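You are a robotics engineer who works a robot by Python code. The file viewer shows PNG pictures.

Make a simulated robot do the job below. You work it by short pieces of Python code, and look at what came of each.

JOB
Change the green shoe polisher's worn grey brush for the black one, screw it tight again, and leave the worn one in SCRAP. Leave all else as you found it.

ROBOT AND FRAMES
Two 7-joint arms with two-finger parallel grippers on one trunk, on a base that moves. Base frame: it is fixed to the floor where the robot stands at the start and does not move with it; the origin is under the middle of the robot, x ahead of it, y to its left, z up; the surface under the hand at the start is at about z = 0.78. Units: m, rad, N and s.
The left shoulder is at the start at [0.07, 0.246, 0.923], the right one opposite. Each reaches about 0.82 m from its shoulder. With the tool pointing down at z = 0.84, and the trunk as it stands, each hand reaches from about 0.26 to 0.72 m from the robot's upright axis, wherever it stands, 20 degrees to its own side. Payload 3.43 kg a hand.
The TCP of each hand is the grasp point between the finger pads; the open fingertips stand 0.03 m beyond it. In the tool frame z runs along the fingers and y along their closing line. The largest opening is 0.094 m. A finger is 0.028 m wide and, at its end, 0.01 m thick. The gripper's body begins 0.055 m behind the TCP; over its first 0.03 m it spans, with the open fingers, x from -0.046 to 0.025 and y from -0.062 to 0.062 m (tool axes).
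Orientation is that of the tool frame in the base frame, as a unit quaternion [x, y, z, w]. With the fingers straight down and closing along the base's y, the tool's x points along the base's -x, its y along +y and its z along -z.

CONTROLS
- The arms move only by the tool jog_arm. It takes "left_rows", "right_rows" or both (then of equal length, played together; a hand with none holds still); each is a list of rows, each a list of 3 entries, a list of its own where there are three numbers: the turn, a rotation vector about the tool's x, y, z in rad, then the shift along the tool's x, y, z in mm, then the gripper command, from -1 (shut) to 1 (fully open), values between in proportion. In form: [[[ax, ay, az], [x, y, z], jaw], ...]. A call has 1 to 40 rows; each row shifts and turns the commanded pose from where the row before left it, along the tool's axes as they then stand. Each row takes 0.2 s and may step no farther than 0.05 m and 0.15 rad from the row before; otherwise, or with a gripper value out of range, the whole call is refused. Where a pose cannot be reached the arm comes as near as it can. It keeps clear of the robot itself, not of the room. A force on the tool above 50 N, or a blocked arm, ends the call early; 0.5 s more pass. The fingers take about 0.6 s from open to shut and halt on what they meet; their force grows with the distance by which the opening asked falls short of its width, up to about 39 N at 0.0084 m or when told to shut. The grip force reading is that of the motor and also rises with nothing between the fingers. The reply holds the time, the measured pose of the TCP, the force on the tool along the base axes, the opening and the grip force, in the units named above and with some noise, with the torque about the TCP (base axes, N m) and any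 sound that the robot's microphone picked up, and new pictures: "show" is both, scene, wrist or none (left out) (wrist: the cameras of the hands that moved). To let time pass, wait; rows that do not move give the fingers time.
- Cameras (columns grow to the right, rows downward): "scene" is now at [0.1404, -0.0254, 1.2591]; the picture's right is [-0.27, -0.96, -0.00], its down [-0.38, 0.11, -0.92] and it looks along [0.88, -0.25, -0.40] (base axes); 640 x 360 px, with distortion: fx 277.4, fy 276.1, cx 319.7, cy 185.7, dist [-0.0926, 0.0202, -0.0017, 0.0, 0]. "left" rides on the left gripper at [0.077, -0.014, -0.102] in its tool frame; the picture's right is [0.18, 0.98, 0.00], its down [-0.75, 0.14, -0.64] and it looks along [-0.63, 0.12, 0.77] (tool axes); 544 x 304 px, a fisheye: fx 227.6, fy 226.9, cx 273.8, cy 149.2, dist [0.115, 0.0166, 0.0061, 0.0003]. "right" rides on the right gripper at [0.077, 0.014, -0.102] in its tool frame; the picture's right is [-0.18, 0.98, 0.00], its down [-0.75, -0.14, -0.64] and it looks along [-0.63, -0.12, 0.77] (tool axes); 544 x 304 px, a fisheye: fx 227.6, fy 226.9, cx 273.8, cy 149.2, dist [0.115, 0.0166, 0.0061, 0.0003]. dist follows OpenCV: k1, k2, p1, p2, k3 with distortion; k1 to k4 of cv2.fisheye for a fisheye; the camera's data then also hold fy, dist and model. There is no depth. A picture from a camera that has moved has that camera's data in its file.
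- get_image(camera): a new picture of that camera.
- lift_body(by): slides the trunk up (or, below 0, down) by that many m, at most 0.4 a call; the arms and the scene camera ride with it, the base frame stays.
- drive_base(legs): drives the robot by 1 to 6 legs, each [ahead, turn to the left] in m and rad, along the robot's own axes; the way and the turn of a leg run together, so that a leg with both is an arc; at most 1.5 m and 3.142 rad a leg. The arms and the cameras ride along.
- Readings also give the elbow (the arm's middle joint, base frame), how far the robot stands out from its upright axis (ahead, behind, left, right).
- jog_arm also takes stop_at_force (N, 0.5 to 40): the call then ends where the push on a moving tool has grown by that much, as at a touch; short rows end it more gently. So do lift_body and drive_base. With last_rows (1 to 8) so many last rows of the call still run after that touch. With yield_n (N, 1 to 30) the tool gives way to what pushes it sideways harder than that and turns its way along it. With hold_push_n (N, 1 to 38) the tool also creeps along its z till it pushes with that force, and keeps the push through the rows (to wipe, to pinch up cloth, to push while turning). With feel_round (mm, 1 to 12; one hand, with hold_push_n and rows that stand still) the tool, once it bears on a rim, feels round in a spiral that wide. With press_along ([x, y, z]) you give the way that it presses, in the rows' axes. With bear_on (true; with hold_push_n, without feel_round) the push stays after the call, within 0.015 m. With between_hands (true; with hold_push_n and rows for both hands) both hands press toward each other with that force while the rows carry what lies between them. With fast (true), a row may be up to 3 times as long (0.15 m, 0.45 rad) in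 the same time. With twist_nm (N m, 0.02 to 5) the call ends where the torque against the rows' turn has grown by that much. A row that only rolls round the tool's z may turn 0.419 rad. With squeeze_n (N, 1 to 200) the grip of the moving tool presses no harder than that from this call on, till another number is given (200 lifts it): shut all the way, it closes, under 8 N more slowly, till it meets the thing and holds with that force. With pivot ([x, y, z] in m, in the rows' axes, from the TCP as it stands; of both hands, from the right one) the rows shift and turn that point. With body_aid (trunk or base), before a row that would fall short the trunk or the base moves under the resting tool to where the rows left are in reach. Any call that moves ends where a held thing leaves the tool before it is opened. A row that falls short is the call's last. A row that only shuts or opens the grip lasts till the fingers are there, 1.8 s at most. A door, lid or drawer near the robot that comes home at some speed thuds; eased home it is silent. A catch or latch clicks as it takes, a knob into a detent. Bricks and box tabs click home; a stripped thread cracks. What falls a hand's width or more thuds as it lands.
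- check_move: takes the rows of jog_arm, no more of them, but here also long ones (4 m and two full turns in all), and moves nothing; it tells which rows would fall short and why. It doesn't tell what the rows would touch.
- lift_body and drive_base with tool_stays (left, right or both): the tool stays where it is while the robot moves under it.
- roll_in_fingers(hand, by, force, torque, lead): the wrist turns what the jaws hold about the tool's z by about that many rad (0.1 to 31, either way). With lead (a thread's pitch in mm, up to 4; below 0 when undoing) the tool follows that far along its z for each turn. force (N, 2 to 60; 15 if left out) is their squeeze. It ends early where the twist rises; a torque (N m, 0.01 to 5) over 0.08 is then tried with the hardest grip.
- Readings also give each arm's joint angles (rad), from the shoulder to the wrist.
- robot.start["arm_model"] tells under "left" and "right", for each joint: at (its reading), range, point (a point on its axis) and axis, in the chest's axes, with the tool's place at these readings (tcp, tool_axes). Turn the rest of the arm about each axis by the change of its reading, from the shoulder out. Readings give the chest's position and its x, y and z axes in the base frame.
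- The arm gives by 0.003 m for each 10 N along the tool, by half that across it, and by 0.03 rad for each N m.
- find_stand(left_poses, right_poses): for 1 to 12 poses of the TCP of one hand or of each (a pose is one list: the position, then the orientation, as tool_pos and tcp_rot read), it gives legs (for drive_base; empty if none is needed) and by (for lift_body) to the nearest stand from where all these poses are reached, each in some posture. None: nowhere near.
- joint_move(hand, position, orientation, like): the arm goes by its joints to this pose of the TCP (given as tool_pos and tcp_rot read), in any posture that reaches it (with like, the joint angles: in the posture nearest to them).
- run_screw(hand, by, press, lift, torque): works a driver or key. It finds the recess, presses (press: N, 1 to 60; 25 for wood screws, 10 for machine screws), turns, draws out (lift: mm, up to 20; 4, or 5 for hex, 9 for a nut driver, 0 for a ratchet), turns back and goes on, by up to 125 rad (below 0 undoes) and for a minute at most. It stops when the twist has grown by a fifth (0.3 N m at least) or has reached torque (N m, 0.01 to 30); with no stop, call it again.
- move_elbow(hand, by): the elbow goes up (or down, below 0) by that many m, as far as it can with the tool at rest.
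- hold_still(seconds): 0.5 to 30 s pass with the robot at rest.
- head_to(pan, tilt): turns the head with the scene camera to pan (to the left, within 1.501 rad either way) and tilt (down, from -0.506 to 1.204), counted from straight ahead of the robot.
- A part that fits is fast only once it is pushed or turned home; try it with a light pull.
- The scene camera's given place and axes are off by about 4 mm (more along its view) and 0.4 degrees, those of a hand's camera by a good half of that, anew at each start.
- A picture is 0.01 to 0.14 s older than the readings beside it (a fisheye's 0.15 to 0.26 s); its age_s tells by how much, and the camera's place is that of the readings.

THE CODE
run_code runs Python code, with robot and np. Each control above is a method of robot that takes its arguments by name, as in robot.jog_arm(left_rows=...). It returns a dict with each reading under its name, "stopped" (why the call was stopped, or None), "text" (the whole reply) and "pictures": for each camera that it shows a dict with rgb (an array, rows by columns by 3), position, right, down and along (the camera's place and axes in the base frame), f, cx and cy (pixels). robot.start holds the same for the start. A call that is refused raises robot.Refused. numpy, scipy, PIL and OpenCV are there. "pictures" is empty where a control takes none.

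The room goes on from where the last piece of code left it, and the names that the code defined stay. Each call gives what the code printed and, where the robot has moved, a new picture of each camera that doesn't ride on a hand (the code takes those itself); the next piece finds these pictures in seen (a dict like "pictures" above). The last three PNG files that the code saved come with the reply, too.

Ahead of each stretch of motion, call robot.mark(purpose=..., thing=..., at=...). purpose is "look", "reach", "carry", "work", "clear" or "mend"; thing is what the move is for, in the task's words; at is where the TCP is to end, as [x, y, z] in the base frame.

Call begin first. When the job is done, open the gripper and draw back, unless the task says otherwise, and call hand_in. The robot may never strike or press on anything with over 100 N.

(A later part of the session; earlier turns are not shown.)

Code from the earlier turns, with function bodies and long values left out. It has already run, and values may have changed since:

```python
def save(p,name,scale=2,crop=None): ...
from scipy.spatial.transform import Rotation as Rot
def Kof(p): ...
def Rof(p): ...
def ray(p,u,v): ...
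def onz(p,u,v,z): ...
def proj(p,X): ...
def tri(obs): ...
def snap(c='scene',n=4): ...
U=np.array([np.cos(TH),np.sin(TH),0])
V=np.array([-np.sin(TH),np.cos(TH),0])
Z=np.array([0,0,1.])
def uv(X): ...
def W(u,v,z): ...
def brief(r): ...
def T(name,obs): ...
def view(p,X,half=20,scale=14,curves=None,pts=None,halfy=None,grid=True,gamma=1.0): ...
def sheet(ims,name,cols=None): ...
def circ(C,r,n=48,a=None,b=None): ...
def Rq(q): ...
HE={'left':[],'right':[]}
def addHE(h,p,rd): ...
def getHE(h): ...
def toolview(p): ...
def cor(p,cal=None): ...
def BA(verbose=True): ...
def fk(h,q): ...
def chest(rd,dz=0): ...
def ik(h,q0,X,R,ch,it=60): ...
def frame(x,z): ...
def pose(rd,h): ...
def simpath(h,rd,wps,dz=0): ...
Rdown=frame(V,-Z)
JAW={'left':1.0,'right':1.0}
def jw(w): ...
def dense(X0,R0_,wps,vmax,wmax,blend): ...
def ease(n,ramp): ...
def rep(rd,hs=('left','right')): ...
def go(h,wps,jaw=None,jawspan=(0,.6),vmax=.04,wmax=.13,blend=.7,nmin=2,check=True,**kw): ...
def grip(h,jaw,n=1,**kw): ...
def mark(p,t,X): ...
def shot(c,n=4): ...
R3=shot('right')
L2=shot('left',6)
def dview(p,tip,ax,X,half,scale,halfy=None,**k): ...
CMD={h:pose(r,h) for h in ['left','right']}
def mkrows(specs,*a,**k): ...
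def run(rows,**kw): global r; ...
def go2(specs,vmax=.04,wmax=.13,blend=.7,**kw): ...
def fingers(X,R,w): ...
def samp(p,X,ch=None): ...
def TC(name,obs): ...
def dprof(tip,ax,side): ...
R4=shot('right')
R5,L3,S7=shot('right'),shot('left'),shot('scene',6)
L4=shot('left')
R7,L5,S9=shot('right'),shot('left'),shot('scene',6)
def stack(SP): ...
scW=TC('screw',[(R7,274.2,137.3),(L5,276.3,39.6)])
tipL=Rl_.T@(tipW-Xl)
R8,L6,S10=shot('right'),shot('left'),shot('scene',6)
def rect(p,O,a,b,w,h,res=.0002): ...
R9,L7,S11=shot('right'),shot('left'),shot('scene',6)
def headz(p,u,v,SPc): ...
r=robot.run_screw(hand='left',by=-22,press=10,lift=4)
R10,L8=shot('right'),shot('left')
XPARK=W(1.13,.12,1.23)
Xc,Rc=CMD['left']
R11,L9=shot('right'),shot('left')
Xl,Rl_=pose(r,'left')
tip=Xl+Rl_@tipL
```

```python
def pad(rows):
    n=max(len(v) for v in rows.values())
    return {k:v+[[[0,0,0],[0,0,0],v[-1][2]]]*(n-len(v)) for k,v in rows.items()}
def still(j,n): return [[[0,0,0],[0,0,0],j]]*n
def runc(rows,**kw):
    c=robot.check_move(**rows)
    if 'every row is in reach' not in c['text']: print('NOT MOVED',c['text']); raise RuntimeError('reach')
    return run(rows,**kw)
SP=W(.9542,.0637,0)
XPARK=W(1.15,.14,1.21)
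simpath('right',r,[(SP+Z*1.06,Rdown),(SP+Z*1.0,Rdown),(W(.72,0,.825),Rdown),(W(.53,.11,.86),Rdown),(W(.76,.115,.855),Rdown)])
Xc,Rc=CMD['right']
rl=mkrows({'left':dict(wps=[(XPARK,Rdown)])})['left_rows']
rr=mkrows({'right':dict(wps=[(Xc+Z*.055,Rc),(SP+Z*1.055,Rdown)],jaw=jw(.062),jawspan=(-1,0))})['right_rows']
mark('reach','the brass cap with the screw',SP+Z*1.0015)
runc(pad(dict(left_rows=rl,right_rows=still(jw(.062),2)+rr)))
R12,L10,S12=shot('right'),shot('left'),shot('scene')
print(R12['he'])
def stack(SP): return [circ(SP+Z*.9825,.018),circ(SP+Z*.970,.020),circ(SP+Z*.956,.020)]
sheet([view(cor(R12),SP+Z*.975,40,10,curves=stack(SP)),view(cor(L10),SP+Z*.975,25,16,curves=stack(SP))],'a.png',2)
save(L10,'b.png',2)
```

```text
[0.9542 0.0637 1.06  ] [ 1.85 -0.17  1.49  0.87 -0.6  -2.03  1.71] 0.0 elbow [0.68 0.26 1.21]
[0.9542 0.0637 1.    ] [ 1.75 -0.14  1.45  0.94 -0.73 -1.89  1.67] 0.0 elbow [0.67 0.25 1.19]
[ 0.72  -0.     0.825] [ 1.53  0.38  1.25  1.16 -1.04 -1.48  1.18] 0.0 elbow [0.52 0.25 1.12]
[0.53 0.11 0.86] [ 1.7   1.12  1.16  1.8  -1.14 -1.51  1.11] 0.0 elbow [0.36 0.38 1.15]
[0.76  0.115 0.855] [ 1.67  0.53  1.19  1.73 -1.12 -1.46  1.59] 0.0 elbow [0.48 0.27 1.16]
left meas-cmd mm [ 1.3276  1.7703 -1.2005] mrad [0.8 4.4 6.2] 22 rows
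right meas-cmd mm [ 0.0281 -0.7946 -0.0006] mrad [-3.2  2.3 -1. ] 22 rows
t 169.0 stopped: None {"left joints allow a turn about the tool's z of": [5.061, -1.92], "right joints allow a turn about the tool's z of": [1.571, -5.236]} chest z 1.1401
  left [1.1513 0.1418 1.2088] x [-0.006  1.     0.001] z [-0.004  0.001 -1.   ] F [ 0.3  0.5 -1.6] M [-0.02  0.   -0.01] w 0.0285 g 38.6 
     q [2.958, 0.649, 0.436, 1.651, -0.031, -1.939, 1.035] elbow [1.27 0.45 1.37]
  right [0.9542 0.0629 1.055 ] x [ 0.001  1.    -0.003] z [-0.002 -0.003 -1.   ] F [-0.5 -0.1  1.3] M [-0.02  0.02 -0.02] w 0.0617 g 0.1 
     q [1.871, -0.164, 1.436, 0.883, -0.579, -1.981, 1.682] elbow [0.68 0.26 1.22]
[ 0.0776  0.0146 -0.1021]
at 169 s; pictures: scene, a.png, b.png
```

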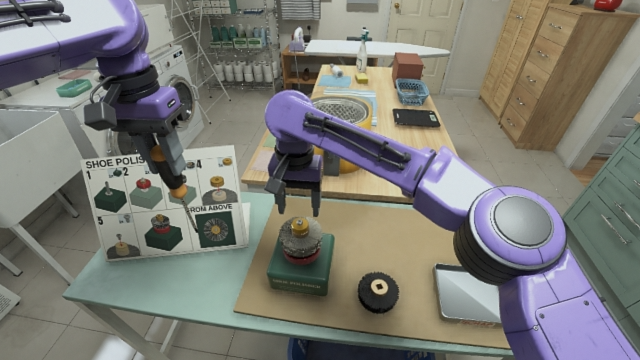

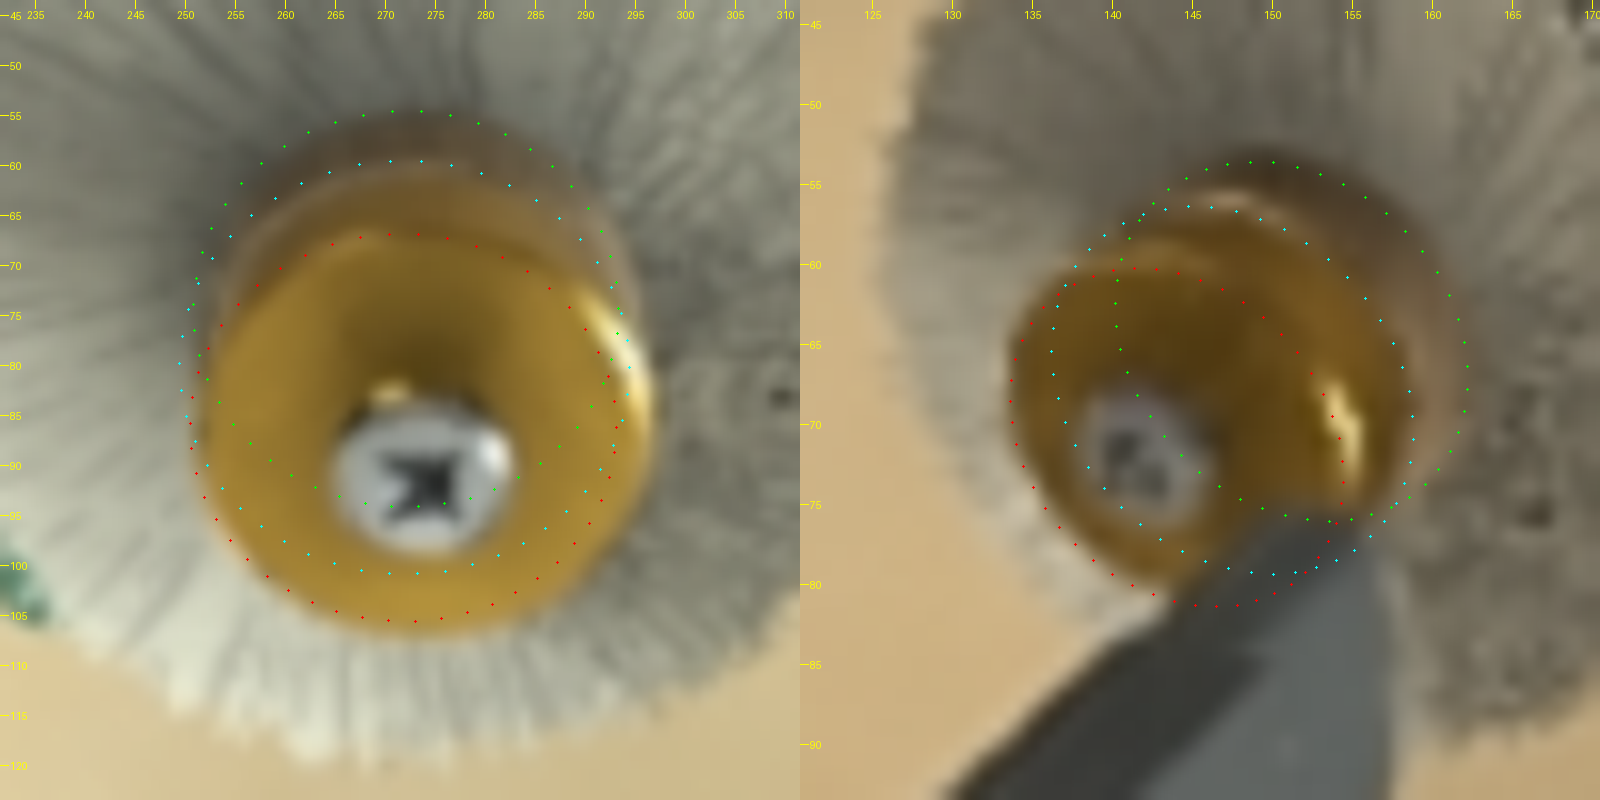

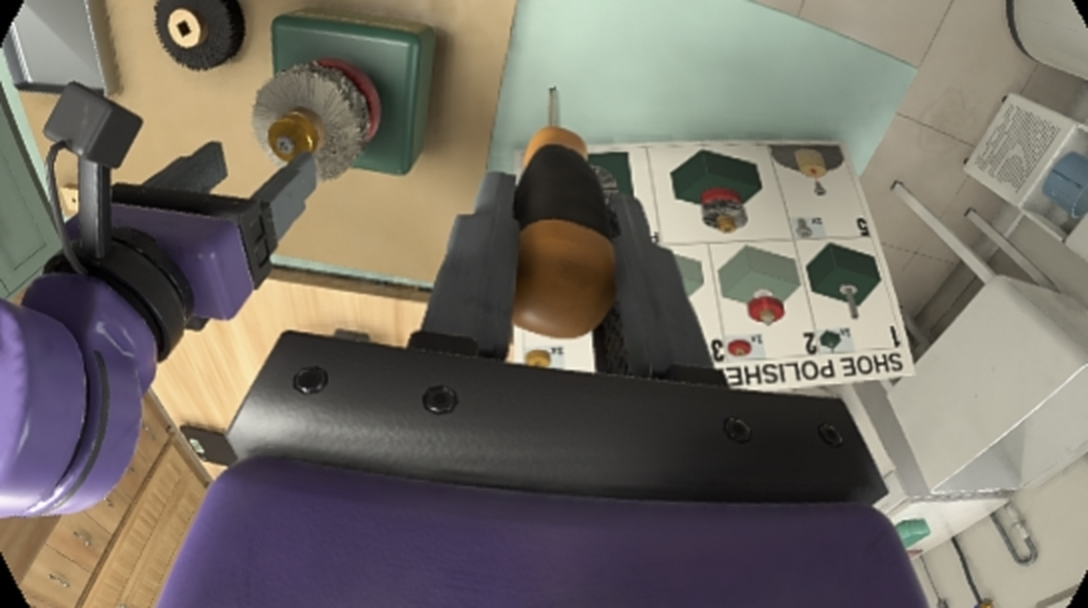

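```python
for p in [R3,R4,R5,R7,R8,R9,R10,R11,R12,L2,L3,L4,L5,L6,L7,L8,L9,L10]: addHE(p['cam'],p,p['rd'])
for h in HE: print(getHE(h)[0],np.std([a for a,b in HE[h]],0), np.std([Rot.from_matrix(b@getHE(h)[1].T).as_rotvec() for a,b in HE[h]],0))
def viaTCP(p):
    t,Rc=getHE(p['cam']);X,R=pose(p['rd'],p['cam']);M=R@Rc;q=dict(p);q.update(position=X+R@t,right=M[:,0],down=M[:,1],along=M[:,2]);return q
for n,p,u,v,z in [('R7',R7,274.2,137.3,.987),('R8',R8,268,109.3,.987),('R12',R12,273.7,92,.992),('L5',L5,276.3,39.6,.987),('L6',L6,276.3,42.6,.987),('L9',L9,276.2,40.1,.992),('L10',L10,141.6,72.6,.992)]:
    print(n,uv(onz(cor(p),u,v,z)),uv(onz(cor(viaTCP(p)),u,v,z)))
XCAP=SP+U*.001+Z*1.002
go('right',[(XCAP,Rdown)],jaw=jw(.05),jawspan=(.2,.9),vmax=.016)
R13,L11,S13=shot('right'),shot('left'),shot('scene')
X,R=pose(r,'right')
sheet([view(cor(viaTCP(R13)),SP+Z*.975,55,8,curves=stack(SP)+[fingers(X,R,r['right_gripper_width'])],gamma=.8),view(cor(S13),SP+Z*.975,22,20,curves=stack(SP)+[fingers(X,R,r['right_gripper_width'])])],'a.png',2)
```

```text
[ 0.0768 -0.0135 -0.1023] [0.0011 0.0008 0.0008] [0.0018 0.0014 0.0017]
[ 0.0772  0.014  -0.1018] [0.0008 0.0006 0.0006] [0.0009 0.0014 0.0007]
R7 [0.9538 0.0625 0.987 ] [0.9536 0.0624 0.987 ]
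R8 [0.9544 0.0636 0.987 ] [0.9561 0.0641 0.987 ]
R12 [0.9558 0.0635 0.992 ] [0.955  0.0632 0.992 ]
L5 [0.9539 0.0638 0.987 ] [0.9535 0.0625 0.987 ]
L6 [0.954  0.0639 0.987 ] [0.9548 0.0638 0.987 ]
L9 [0.9555 0.0631 0.992 ] [0.9538 0.0632 0.992 ]
L10 [0.955  0.0652 0.992 ] [0.9547 0.0647 0.992 ]
right meas-cmd mm [ 0.3845 -1.1107 -2.7985] mrad [-2.  4. -1.] 6 rows
t 170.7 stopped: None {"right joints allow a turn about the tool's z of": [1.571, -5.061]} chest z 1.1395
  right [0.9556 0.0626 0.9992] x [ 0.001  1.    -0.002] z [-0.004 -0.002 -1.   ] F [0.3 0.4 0.2] M [ 0.   -0.01  0.  ] w 0.0497 g 0.1 
     q [1.782, -0.15, 1.408, 0.935, -0.696, -1.871, 1.656] elbow [0.67 0.25 1.19]
at 171 s; pictures: scene, a.png
```

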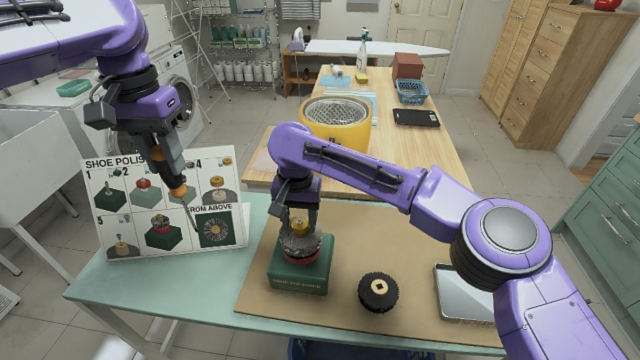

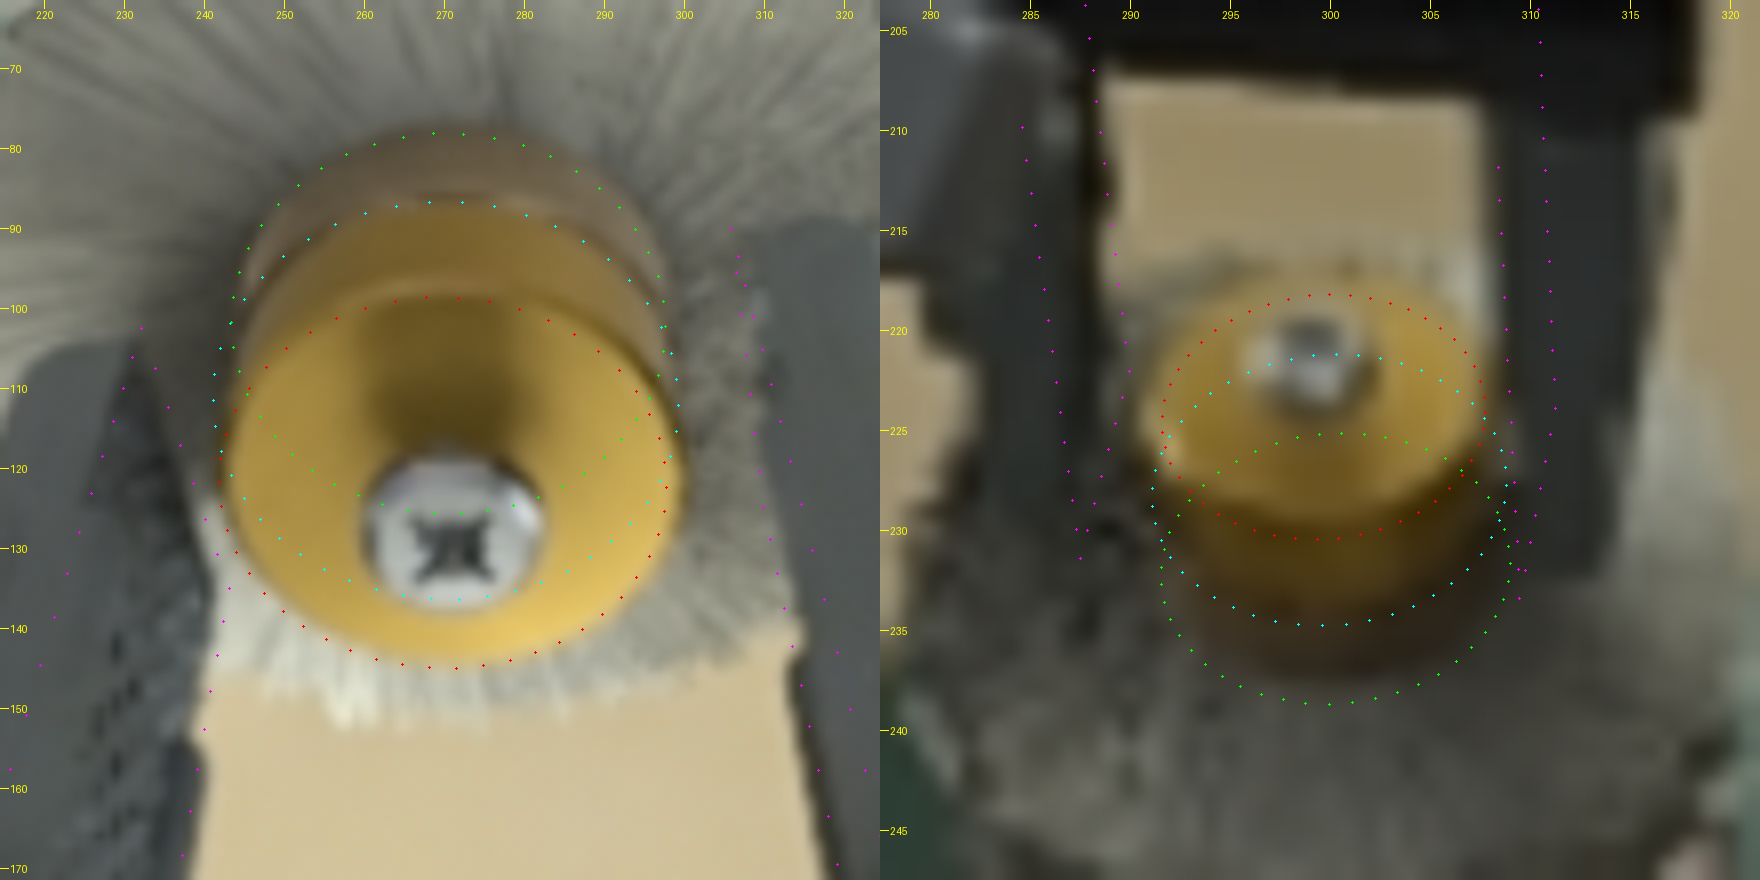

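```python
def nudge(h,d,jaw=None):
    R=CMD[h][1];return [[0,0,0],(R.T@d*1000).round(3).tolist(),JAW[h] if jaw is None else jaw]
run({'right_rows':[nudge('right',W(-.0005,.0008,.003)),[[0,0,0],[0,0,0],-1]]},squeeze_n=25)
RD_CAP=r;CMD_CAP=CMD['right']
R14,L12,S14=shot('right'),shot('left'),shot('scene')
X,R=pose(r,'right')
sheet([view(cor(viaTCP(R14)),SP+Z*.975,55,8,curves=stack(SP)+[fingers(X,R,r['right_gripper_width'])],gamma=.8),view(cor(L12),SP+Z*.975,30,14,gamma=.8)],'a.png',2)
```

```text
right meas-cmd mm [-0.5347 -1.7217 -1.0985] mrad [-4.8  3.6 -1. ] 2 rows
t 171.7 stopped: None {"right joints allow a turn about the tool's z of": [1.571, -5.061]} chest z 1.1395
  right [0.9542 0.0628 1.0039] x [ 0.001  1.    -0.005] z [-0.004 -0.005 -1.   ] F [ 0.2 -0.3 -0.6] M [ 0.   -0.01  0.  ] w 0.0377 g 23.0 
     q [1.789, -0.145, 1.407, 0.942, -0.689, -1.873, 1.662] elbow [0.68 0.25 1.2 ]
at 172 s; pictures: scene, a.png
```

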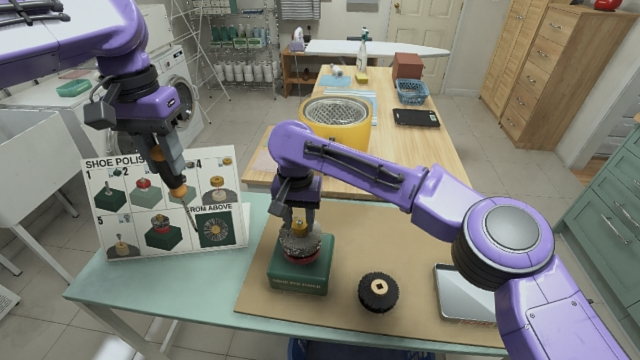

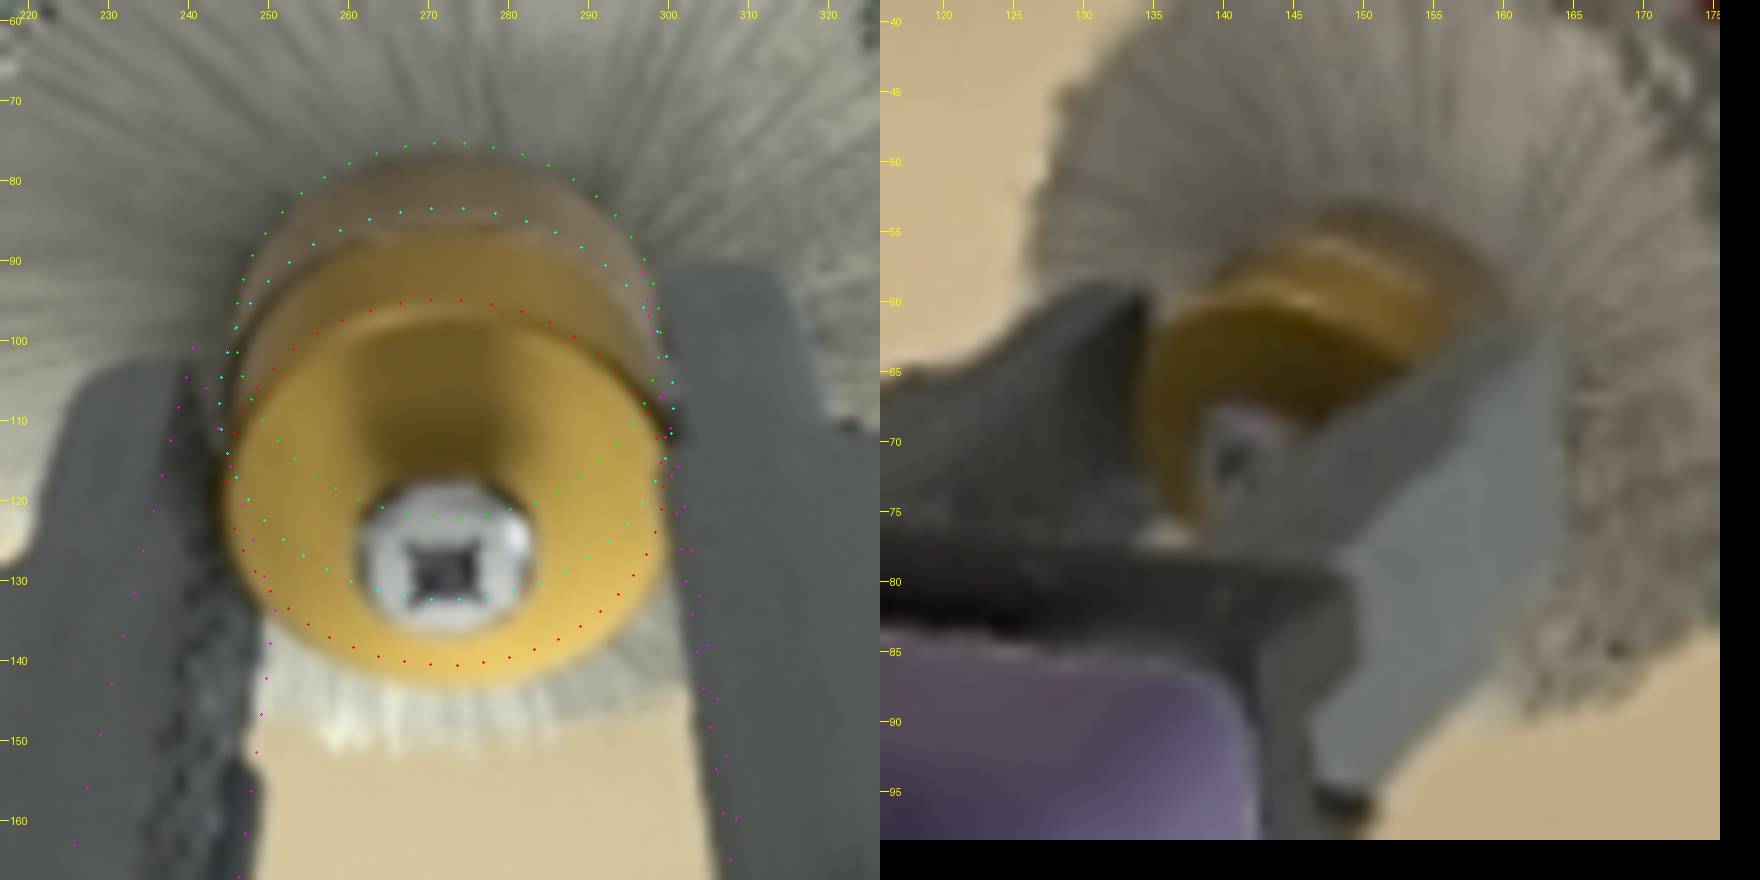

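```python
print(uv(R12['position']),uv(R13['position']),uv(R14['position']),uv(R13['along']),uv(R14['along']))
CAPREST=W(.72,0.0,0)
mark('carry','the brass cap with the screw',CAPREST+Z*.825)
Xc,Rc=CMD['right']
go('right',[(Xc+Z*.03,Rc)],vmax=.008,stop_at_force=6)
R15,L13,S15=shot('right'),shot('left'),shot('scene')
sheet([view(cor(R15),np.array([272,110]),55,7,gamma=.8),view(cor(L13),SP+Z*.975,27,14,gamma=.8),view(cor(S15),SP+Z*.985,24,16,gamma=.7)],'a.png',2)
```

```text
[0.9692 0.1408 1.1568] [0.9709 0.1406 1.1039] [0.9713 0.1421 1.1048] [-0.1212 -0.6339 -0.7638] [-0.1229 -0.6329 -0.7644]
right meas-cmd mm [ 0.9348 -1.0576  0.0015] mrad [-1.6  1.2 -1. ] 6 rows
t 173.6 stopped: None {"right joints allow a turn about the tool's z of": [1.571, -5.061]} chest z 1.1395
  right [0.9556 0.0634 1.035 ] x [ 0.001  1.    -0.002] z [-0.001 -0.002 -1.   ] F [ 0.4 -0.6 -0.4] M [ 0.02 -0.   -0.01] w 0.0377 g 22.7 
     q [1.847, -0.157, 1.414, 0.909, -0.611, -1.93, 1.67] elbow [0.68 0.26 1.21]
at 174 s; pictures: scene, a.png
```

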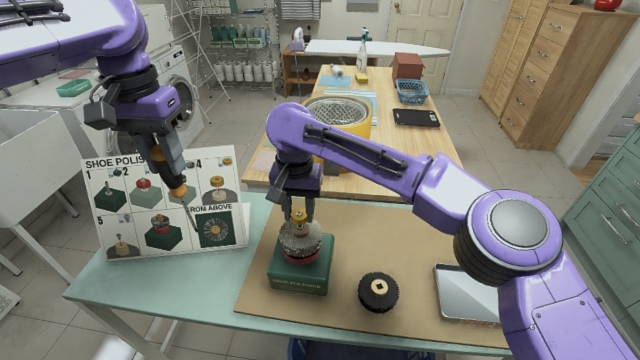

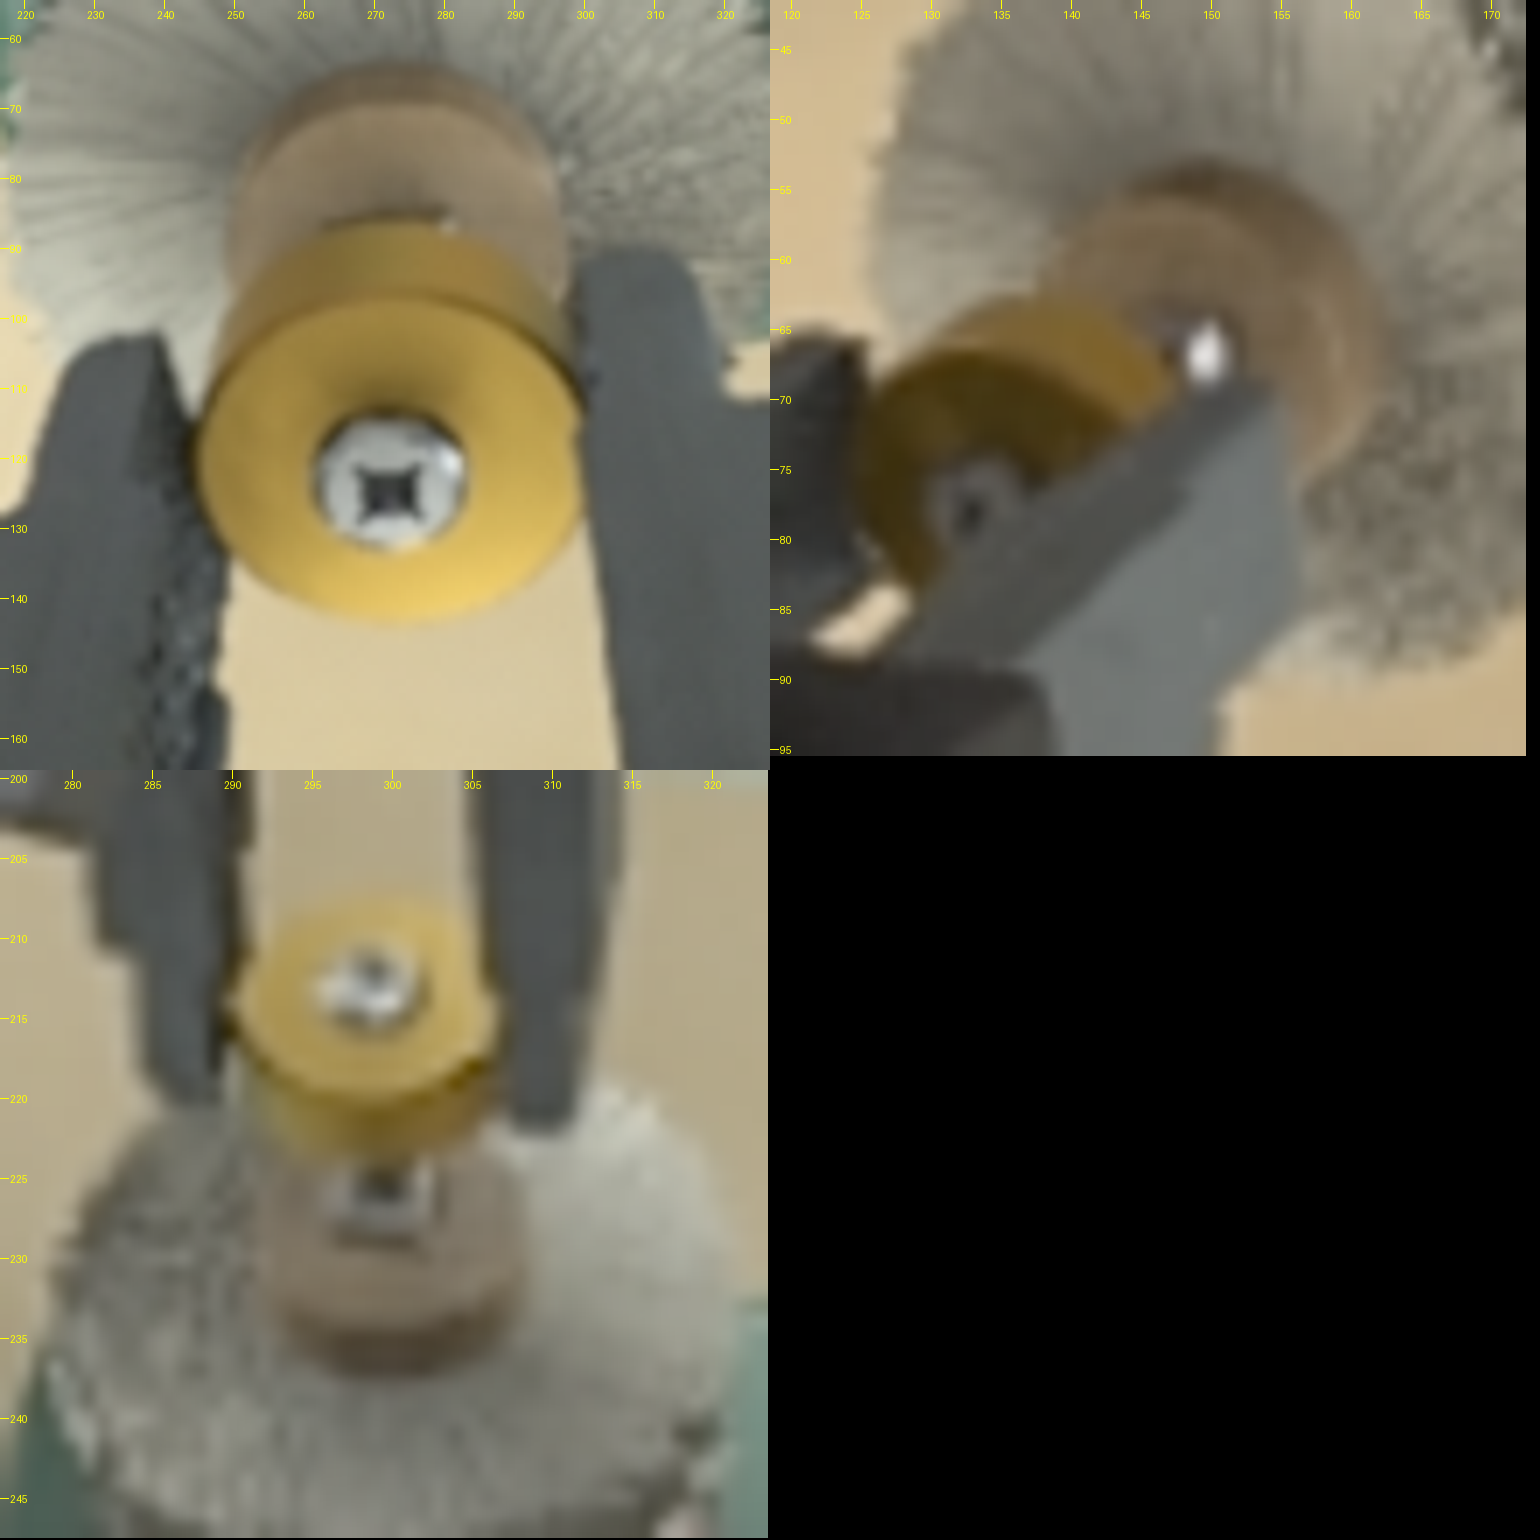

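```python
go('right',[(W(.85,.035,1.025),Rdown),(CAPREST+Z*.89,Rdown),(CAPREST+Z*.836,Rdown,.02)],vmax=.035)
if not r['stopped']:
    go('right',[(CAPREST+Z*.820,Rdown)],vmax=.002,stop_at_force=2.5)
R16,S16=shot('right'),shot('scene')
sheet([view(cor(R16),np.array([272,110]),55,7,gamma=.8),view(cor(S16),CAPREST+Z*.80,24,16,gamma=.7)],'a.png',2)
```

```text
right meas-cmd mm [-1.7304 -0.9811 -0.3995] mrad [-3.6  5.2 -3.8] 14 rows
t 176.7 stopped: None {"right joints allow a turn about the tool's z of": [2.618, -4.189]} chest z 1.141
  right [ 0.7183 -0.001   0.8356] x [ 0.004  1.    -0.004] z [-0.005 -0.004 -1.   ] F [ 0.6  0.2 -1. ] M [-0.01  0.01  0.01] w 0.0377 g 22.5 
     q [1.487, 0.408, 1.358, 1.171, -1.091, -1.564, 1.229] elbow [0.52 0.25 1.11]
right meas-cmd mm [-0.9958 -0.6492  6.7025] mrad [-2.  4. -1.] 11 rows
t 179.0 stopped: stopped in row 9 (right hand): the force on the tool changed by as much as was asked; the commanded pose now lies on the row's line, as far along as the tool got {"right joints allow a turn about the tool's z of": [2.618, -4.189], 'stopped in row 9 (right hand)': "the force on the tool changed by as much as was asked; the commanded pose now lies on the row's line, as far along as the tool got"} chest z 1.141
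  right [ 0.719  -0.0006  0.8267] x [ 0.001  1.    -0.002] z [-0.004 -0.002 -1.   ] F [ 0.1 -0.3 -1.3] M [-0.02  0.    0.  ] w 0.0377 g 22.6 
     q [1.475, 0.4, 1.346, 1.155, -1.1, -1.541, 1.213] elbow [0.52 0.25 1.11]
at 179 s; pictures: scene, a.png
```

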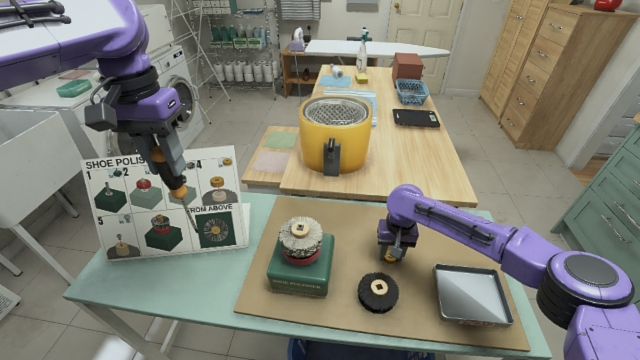

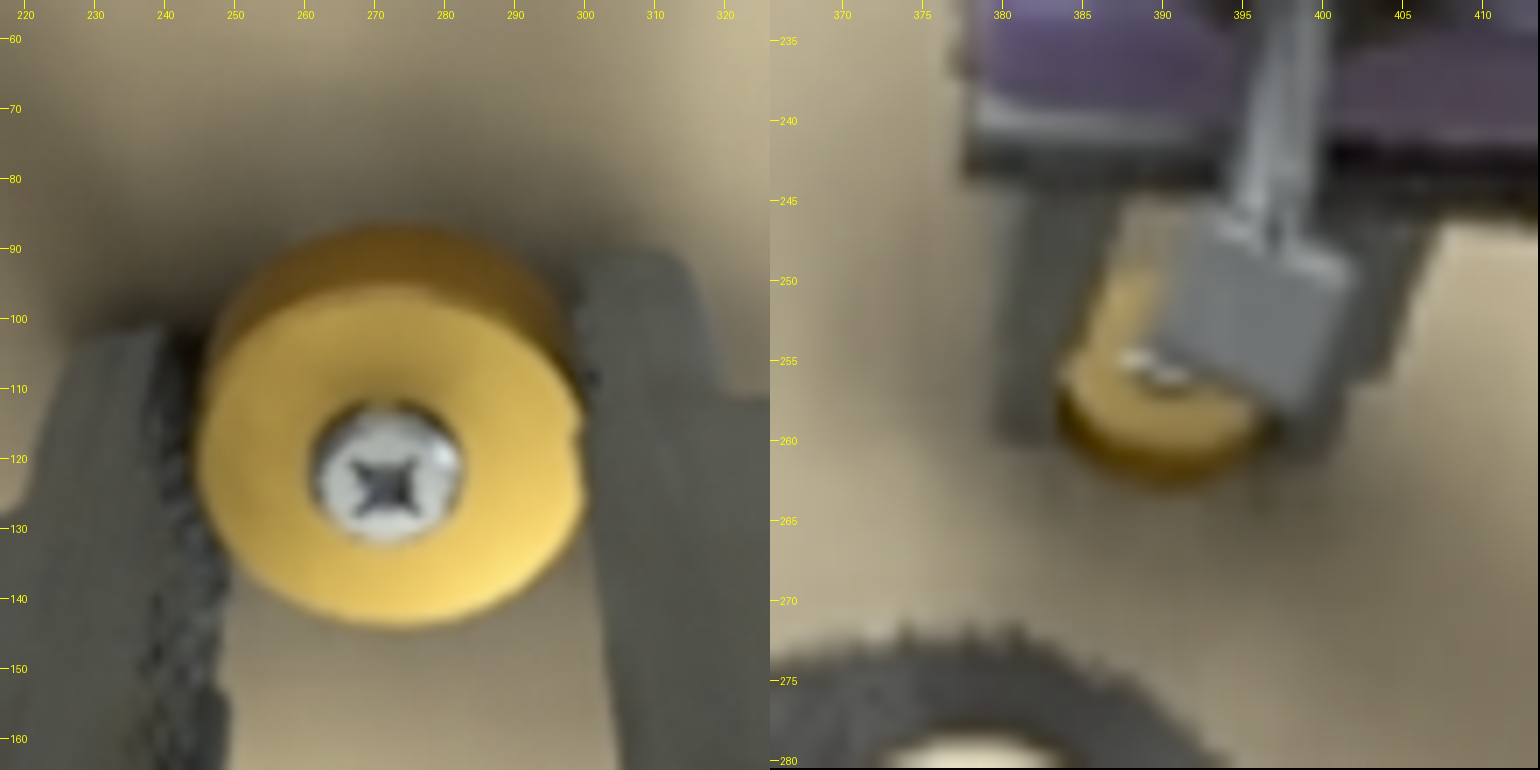

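```python
CMD['right']=(CAPREST+Z*.8265,Rdown);CMD_REST=CMD['right']
XHUB=SP+U*.0005+Z*.9885
mark('clear','the brass cap with the screw',CAPREST+Z*.8265)
grip('right',jw(.058))
mark('reach','the worn grey brush',XHUB)
go('right',[(CAPREST+Z*.89,Rdown),(W(.84,.035,1.05),Rdown),(XHUB+Z*.065,Rdown),(XHUB+Z*.03,Rdown)])
R17,L14,S17=shot('right',8),shot('left'),shot('scene')
def square(C,side,ang,n=10):
    a=U*np.cos(ang)+V*np.sin(ang);b=np.cross(Z,a);t=np.linspace(-1,1,n,endpoint=False)[:,None];h=side/2
    return np.r_[C+h*(a+t*b),C+h*(b-t*a),C-h*(a+t*b),C-h*(b-t*a)]
sheet([view(cor(R17),SP+Z*.972,30,14,gamma=.8,curves=[circ(SP+Z*.970,.02)]),view(cor(L14),SP+Z*.975,21,20,gamma=.8),view(cor(S16),SP+Z*.975,21,20,gamma=.8),view(cor(S17),CAPREST+Z*.80,21,20,gamma=.8)],'a.png',2)
```

```text
right meas-cmd mm [-0.8404 -0.81    0.2   ] mrad [-2.  4. -1.] 1 rows
t 179.5 stopped: None {'left_mean force': [-0.32, 0.03, -1.01], 'right_mean force': [0.1, -0.06, -0.15], "right joints allow a turn about the tool's z of": [2.618, -4.189]} chest z 1.141
  right [ 0.7192 -0.0008  0.8267] x [ 0.001  1.    -0.002] z [-0.004 -0.002 -1.   ] F [-0.7 -0.3  0.4] M [ 0.01 -0.01  0.01] w 0.0575 g 0.0 
     q [1.473, 0.398, 1.346, 1.154, -1.1, -1.541, 1.213] elbow [0.52 0.25 1.11]
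right meas-cmd mm [ 0.0657 -0.8396 -1.7   ] mrad [-2.  4. -1.] 13 rows
t 182.6 stopped: None {"right joints allow a turn about the tool's z of": [1.571, -5.061]} chest z 1.1415
  right [0.9548 0.0629 1.0168] x [ 0.001  1.    -0.002] z [-0.004 -0.002 -1.   ] F [-0.2 -0.8  0.5] M [-0.    0.01  0.02] w 0.0575 g 0.0 
     q [1.819, -0.154, 1.393, 0.929, -0.646, -1.885, 1.656] elbow [0.68 0.26 1.21]
at 183 s; pictures: scene, a.png
```

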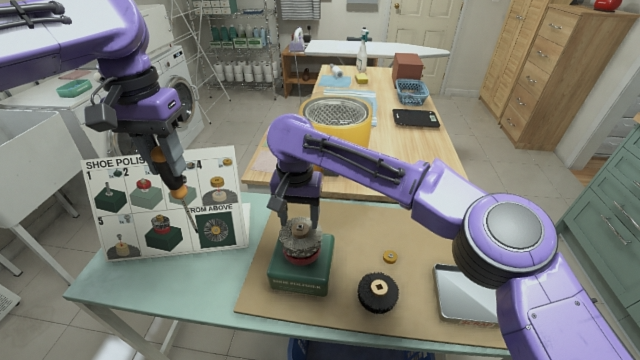

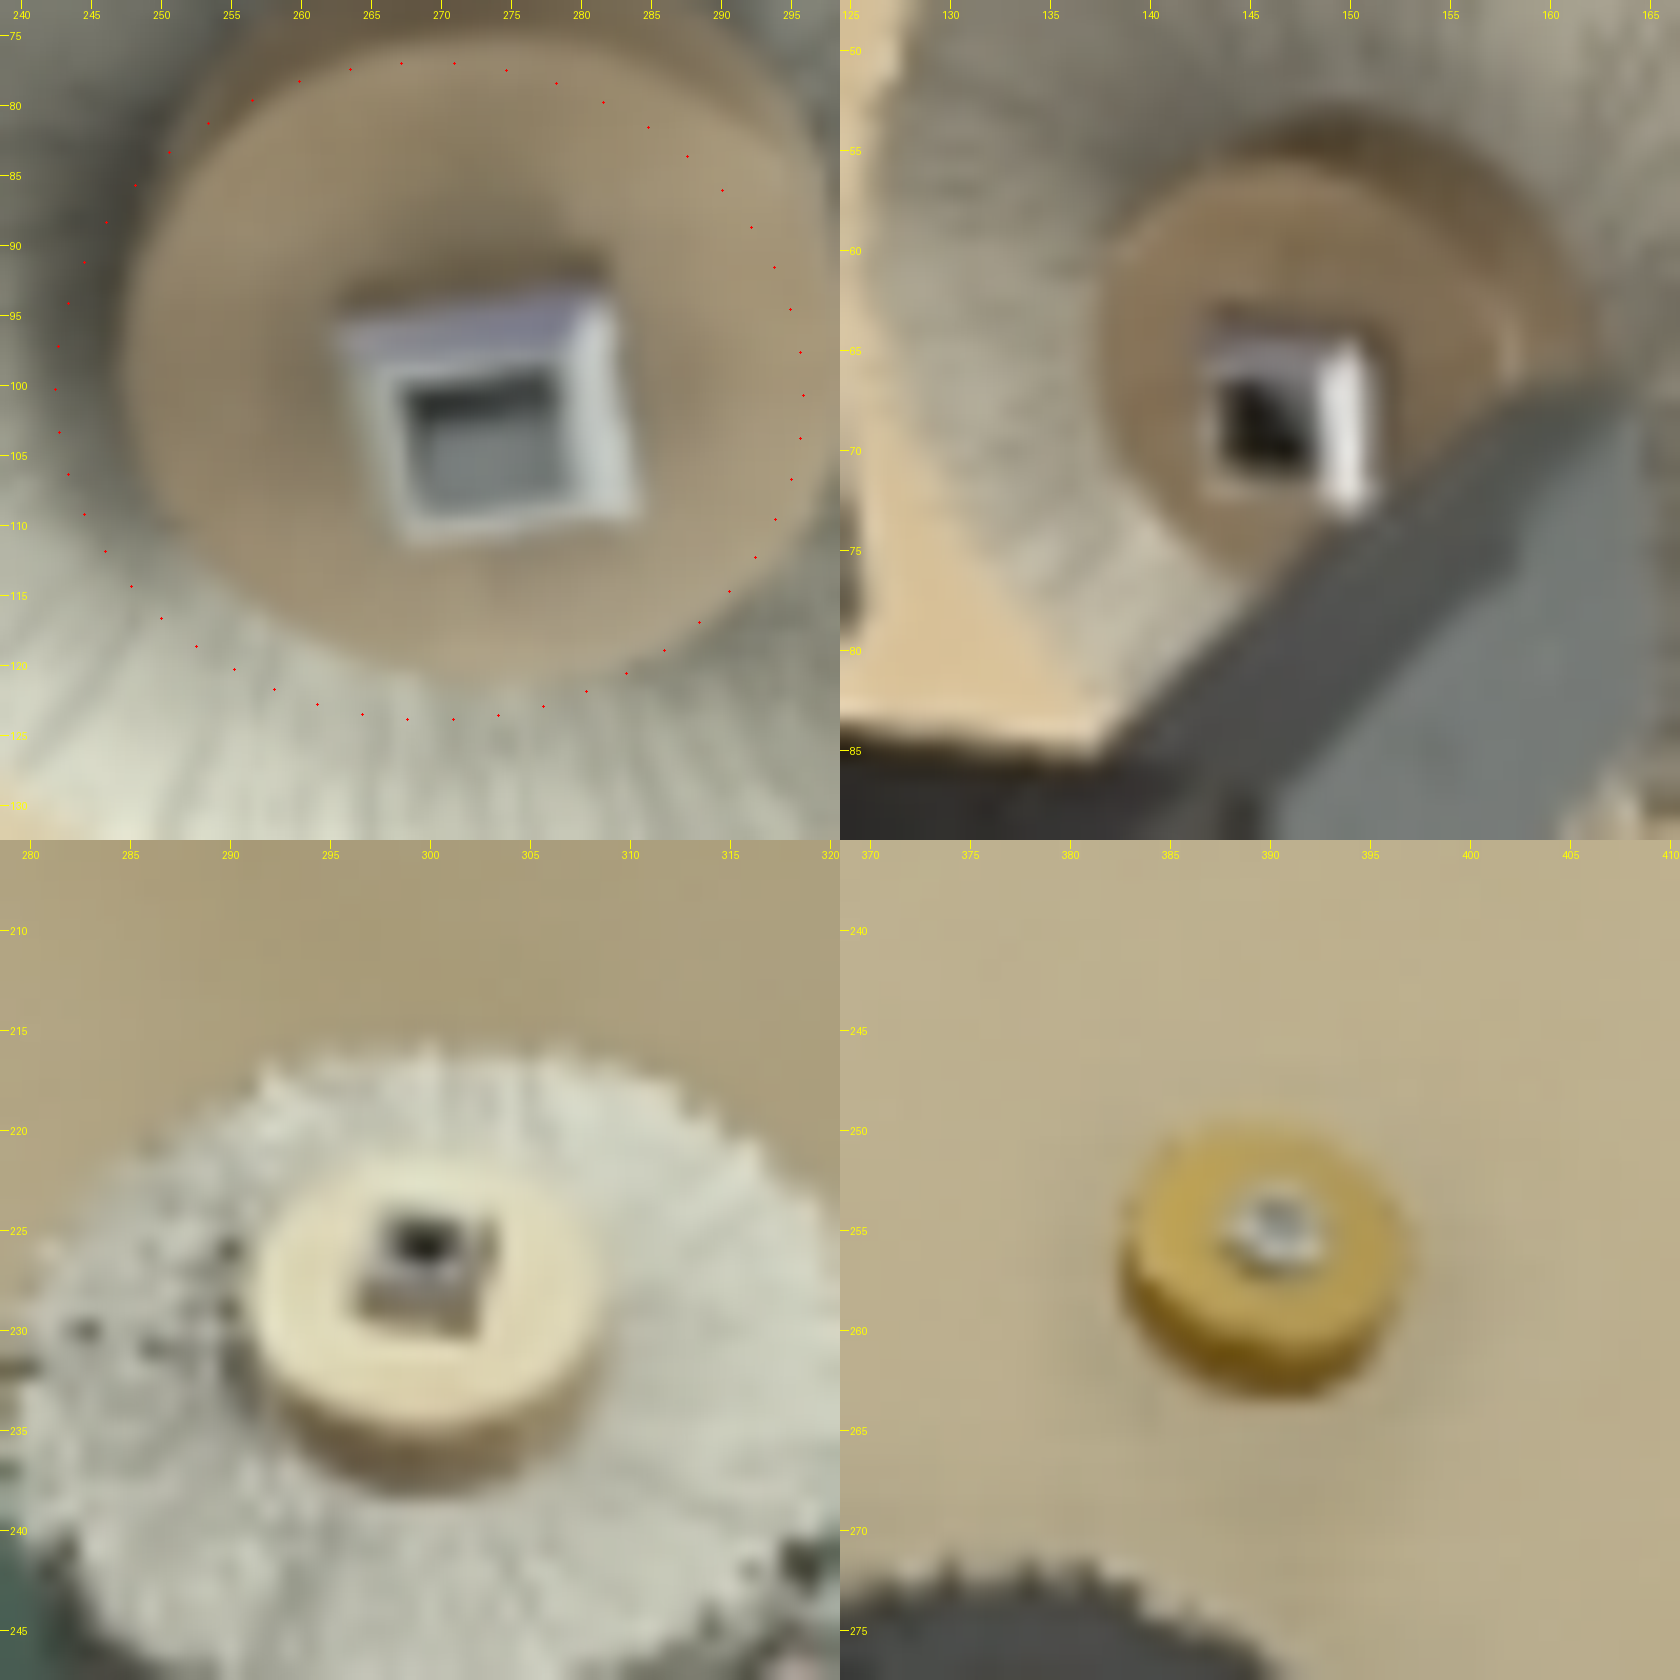

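```python
_shot=shot
def shot(c,n=4):
    p=_shot(c,n)
    if c!='scene': p['cmd']=CMD[c]
    return p
R17['cmd']=CMD['right'];R14['cmd']=CMD_CAP;R15['cmd']=(CMD_CAP[0]+Z*.03,CMD_CAP[1]);R12['cmd']=(SP+Z*1.055,Rdown);R13['cmd']=(XCAP,Rdown)
HEF={h:getHE(h) for h in HE}
def vc(p):
    t,Rc=HEF[p['cam']];X,R=p['cmd'];M=R@Rc;q=dict(p);q.update(position=X+R@t,right=M[:,0],down=M[:,1],along=M[:,2]);return cor(q)
def sqfit(c,px,z):
    P=np.array([uv(onz(c,u,v,z)) for u,v in px]);C=P.mean(0);w=(P-C)[:,0]+1j*(P-C)[:,1]
    return C,np.degrees(np.angle(-(w**4).sum())/4),np.abs(w).mean()*2**.5
print('mouth',sqfit(vc(R17),[(266.9,99.8),(278.3,98.4),(279.8,108.3),(268.8,109.8)],.976))
print('shoulder',sqfit(vc(R17),[(262.4,95.4),(281.9,92.9),(284.4,109.4),(265.8,112)],.970))
for n,p,u,v,z in [('R12',R12,273.7,92,.992),('R13',R13,271.2,130.2,.992),('R14',R14,272.1,129.2,.992)]: print(n,uv(onz(vc(p),u,v,z)))
XHUB=SP+U*.001+V*.0003+Z*.9885
go('right',[(XHUB,Rdown)],vmax=.014)
R18=shot('right',6)
grip('right',-1,squeeze_n=200)
CMD_HUB=CMD['right'];RD_HUB=r
R19,L15,S18=shot('right',8),shot('left'),shot('scene')
sheet([view(vc(p),SP+Z*.972,36,12,gamma=.8,curves=[circ(XHUB*[1,1,0]+Z*.970,.02),square(XHUB*[1,1,0]+Z*.976,.008,-.035)]) for p in (R18,R19)],'a.png',2)
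```

```text
mouth (array([0.9556, 0.0643, 0.976 ]), np.float64(-2.1889123883779504), np.float64(0.00838891863747867))
shoulder (array([0.9553, 0.0624, 0.97  ]), np.float64(-1.8506010605185161), np.float64(0.014603577935381808))
R12 [0.9552 0.0642 0.992 ]
R13 [0.9547 0.0642 0.992 ]
R14 [0.9545 0.0635 0.992 ]
right meas-cmd mm [-1.2508 -0.8688 -1.9   ] mrad [-2.  4. -1.] 4 rows
t 183.7 stopped: None {"right joints allow a turn about the tool's z of": [1.745, -4.887]} chest z 1.1415
  right [0.954  0.0631 0.9866] x [ 0.001  1.    -0.002] z [-0.004 -0.002 -1.   ] F [-0.9 -0.9 -0.3] M [-0.03  0.01  0.  ] w 0.0575 g 0.1 
     q [1.782, -0.147, 1.354, 0.955, -0.695, -1.808, 1.63] elbow [0.67 0.25 1.2 ]
right meas-cmd mm [-0.846  -1.1623 -0.2   ] mrad [-2.5  6.8 -1. ] 1 rows
t 184.7 stopped: None {'left_mean force': [0.07, 0.1, -0.95], 'right_mean force': [-0.5, 0.15, 0.01], "right joints allow a turn about the tool's z of": [1.745, -4.887]} chest z 1.1414
  right [0.9544 0.0628 0.9883] x [ 0.001  1.    -0.002] z [-0.007 -0.002 -1.   ] F [-0.3  0.7  0.5] M [0.   0.02 0.02] w 0.0385 g 38.8 
     q [1.766, -0.147, 1.381, 0.948, -0.714, -1.829, 1.642] elbow [0.68 0.25 1.19]
at 185 s; pictures: scene, a.png
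```

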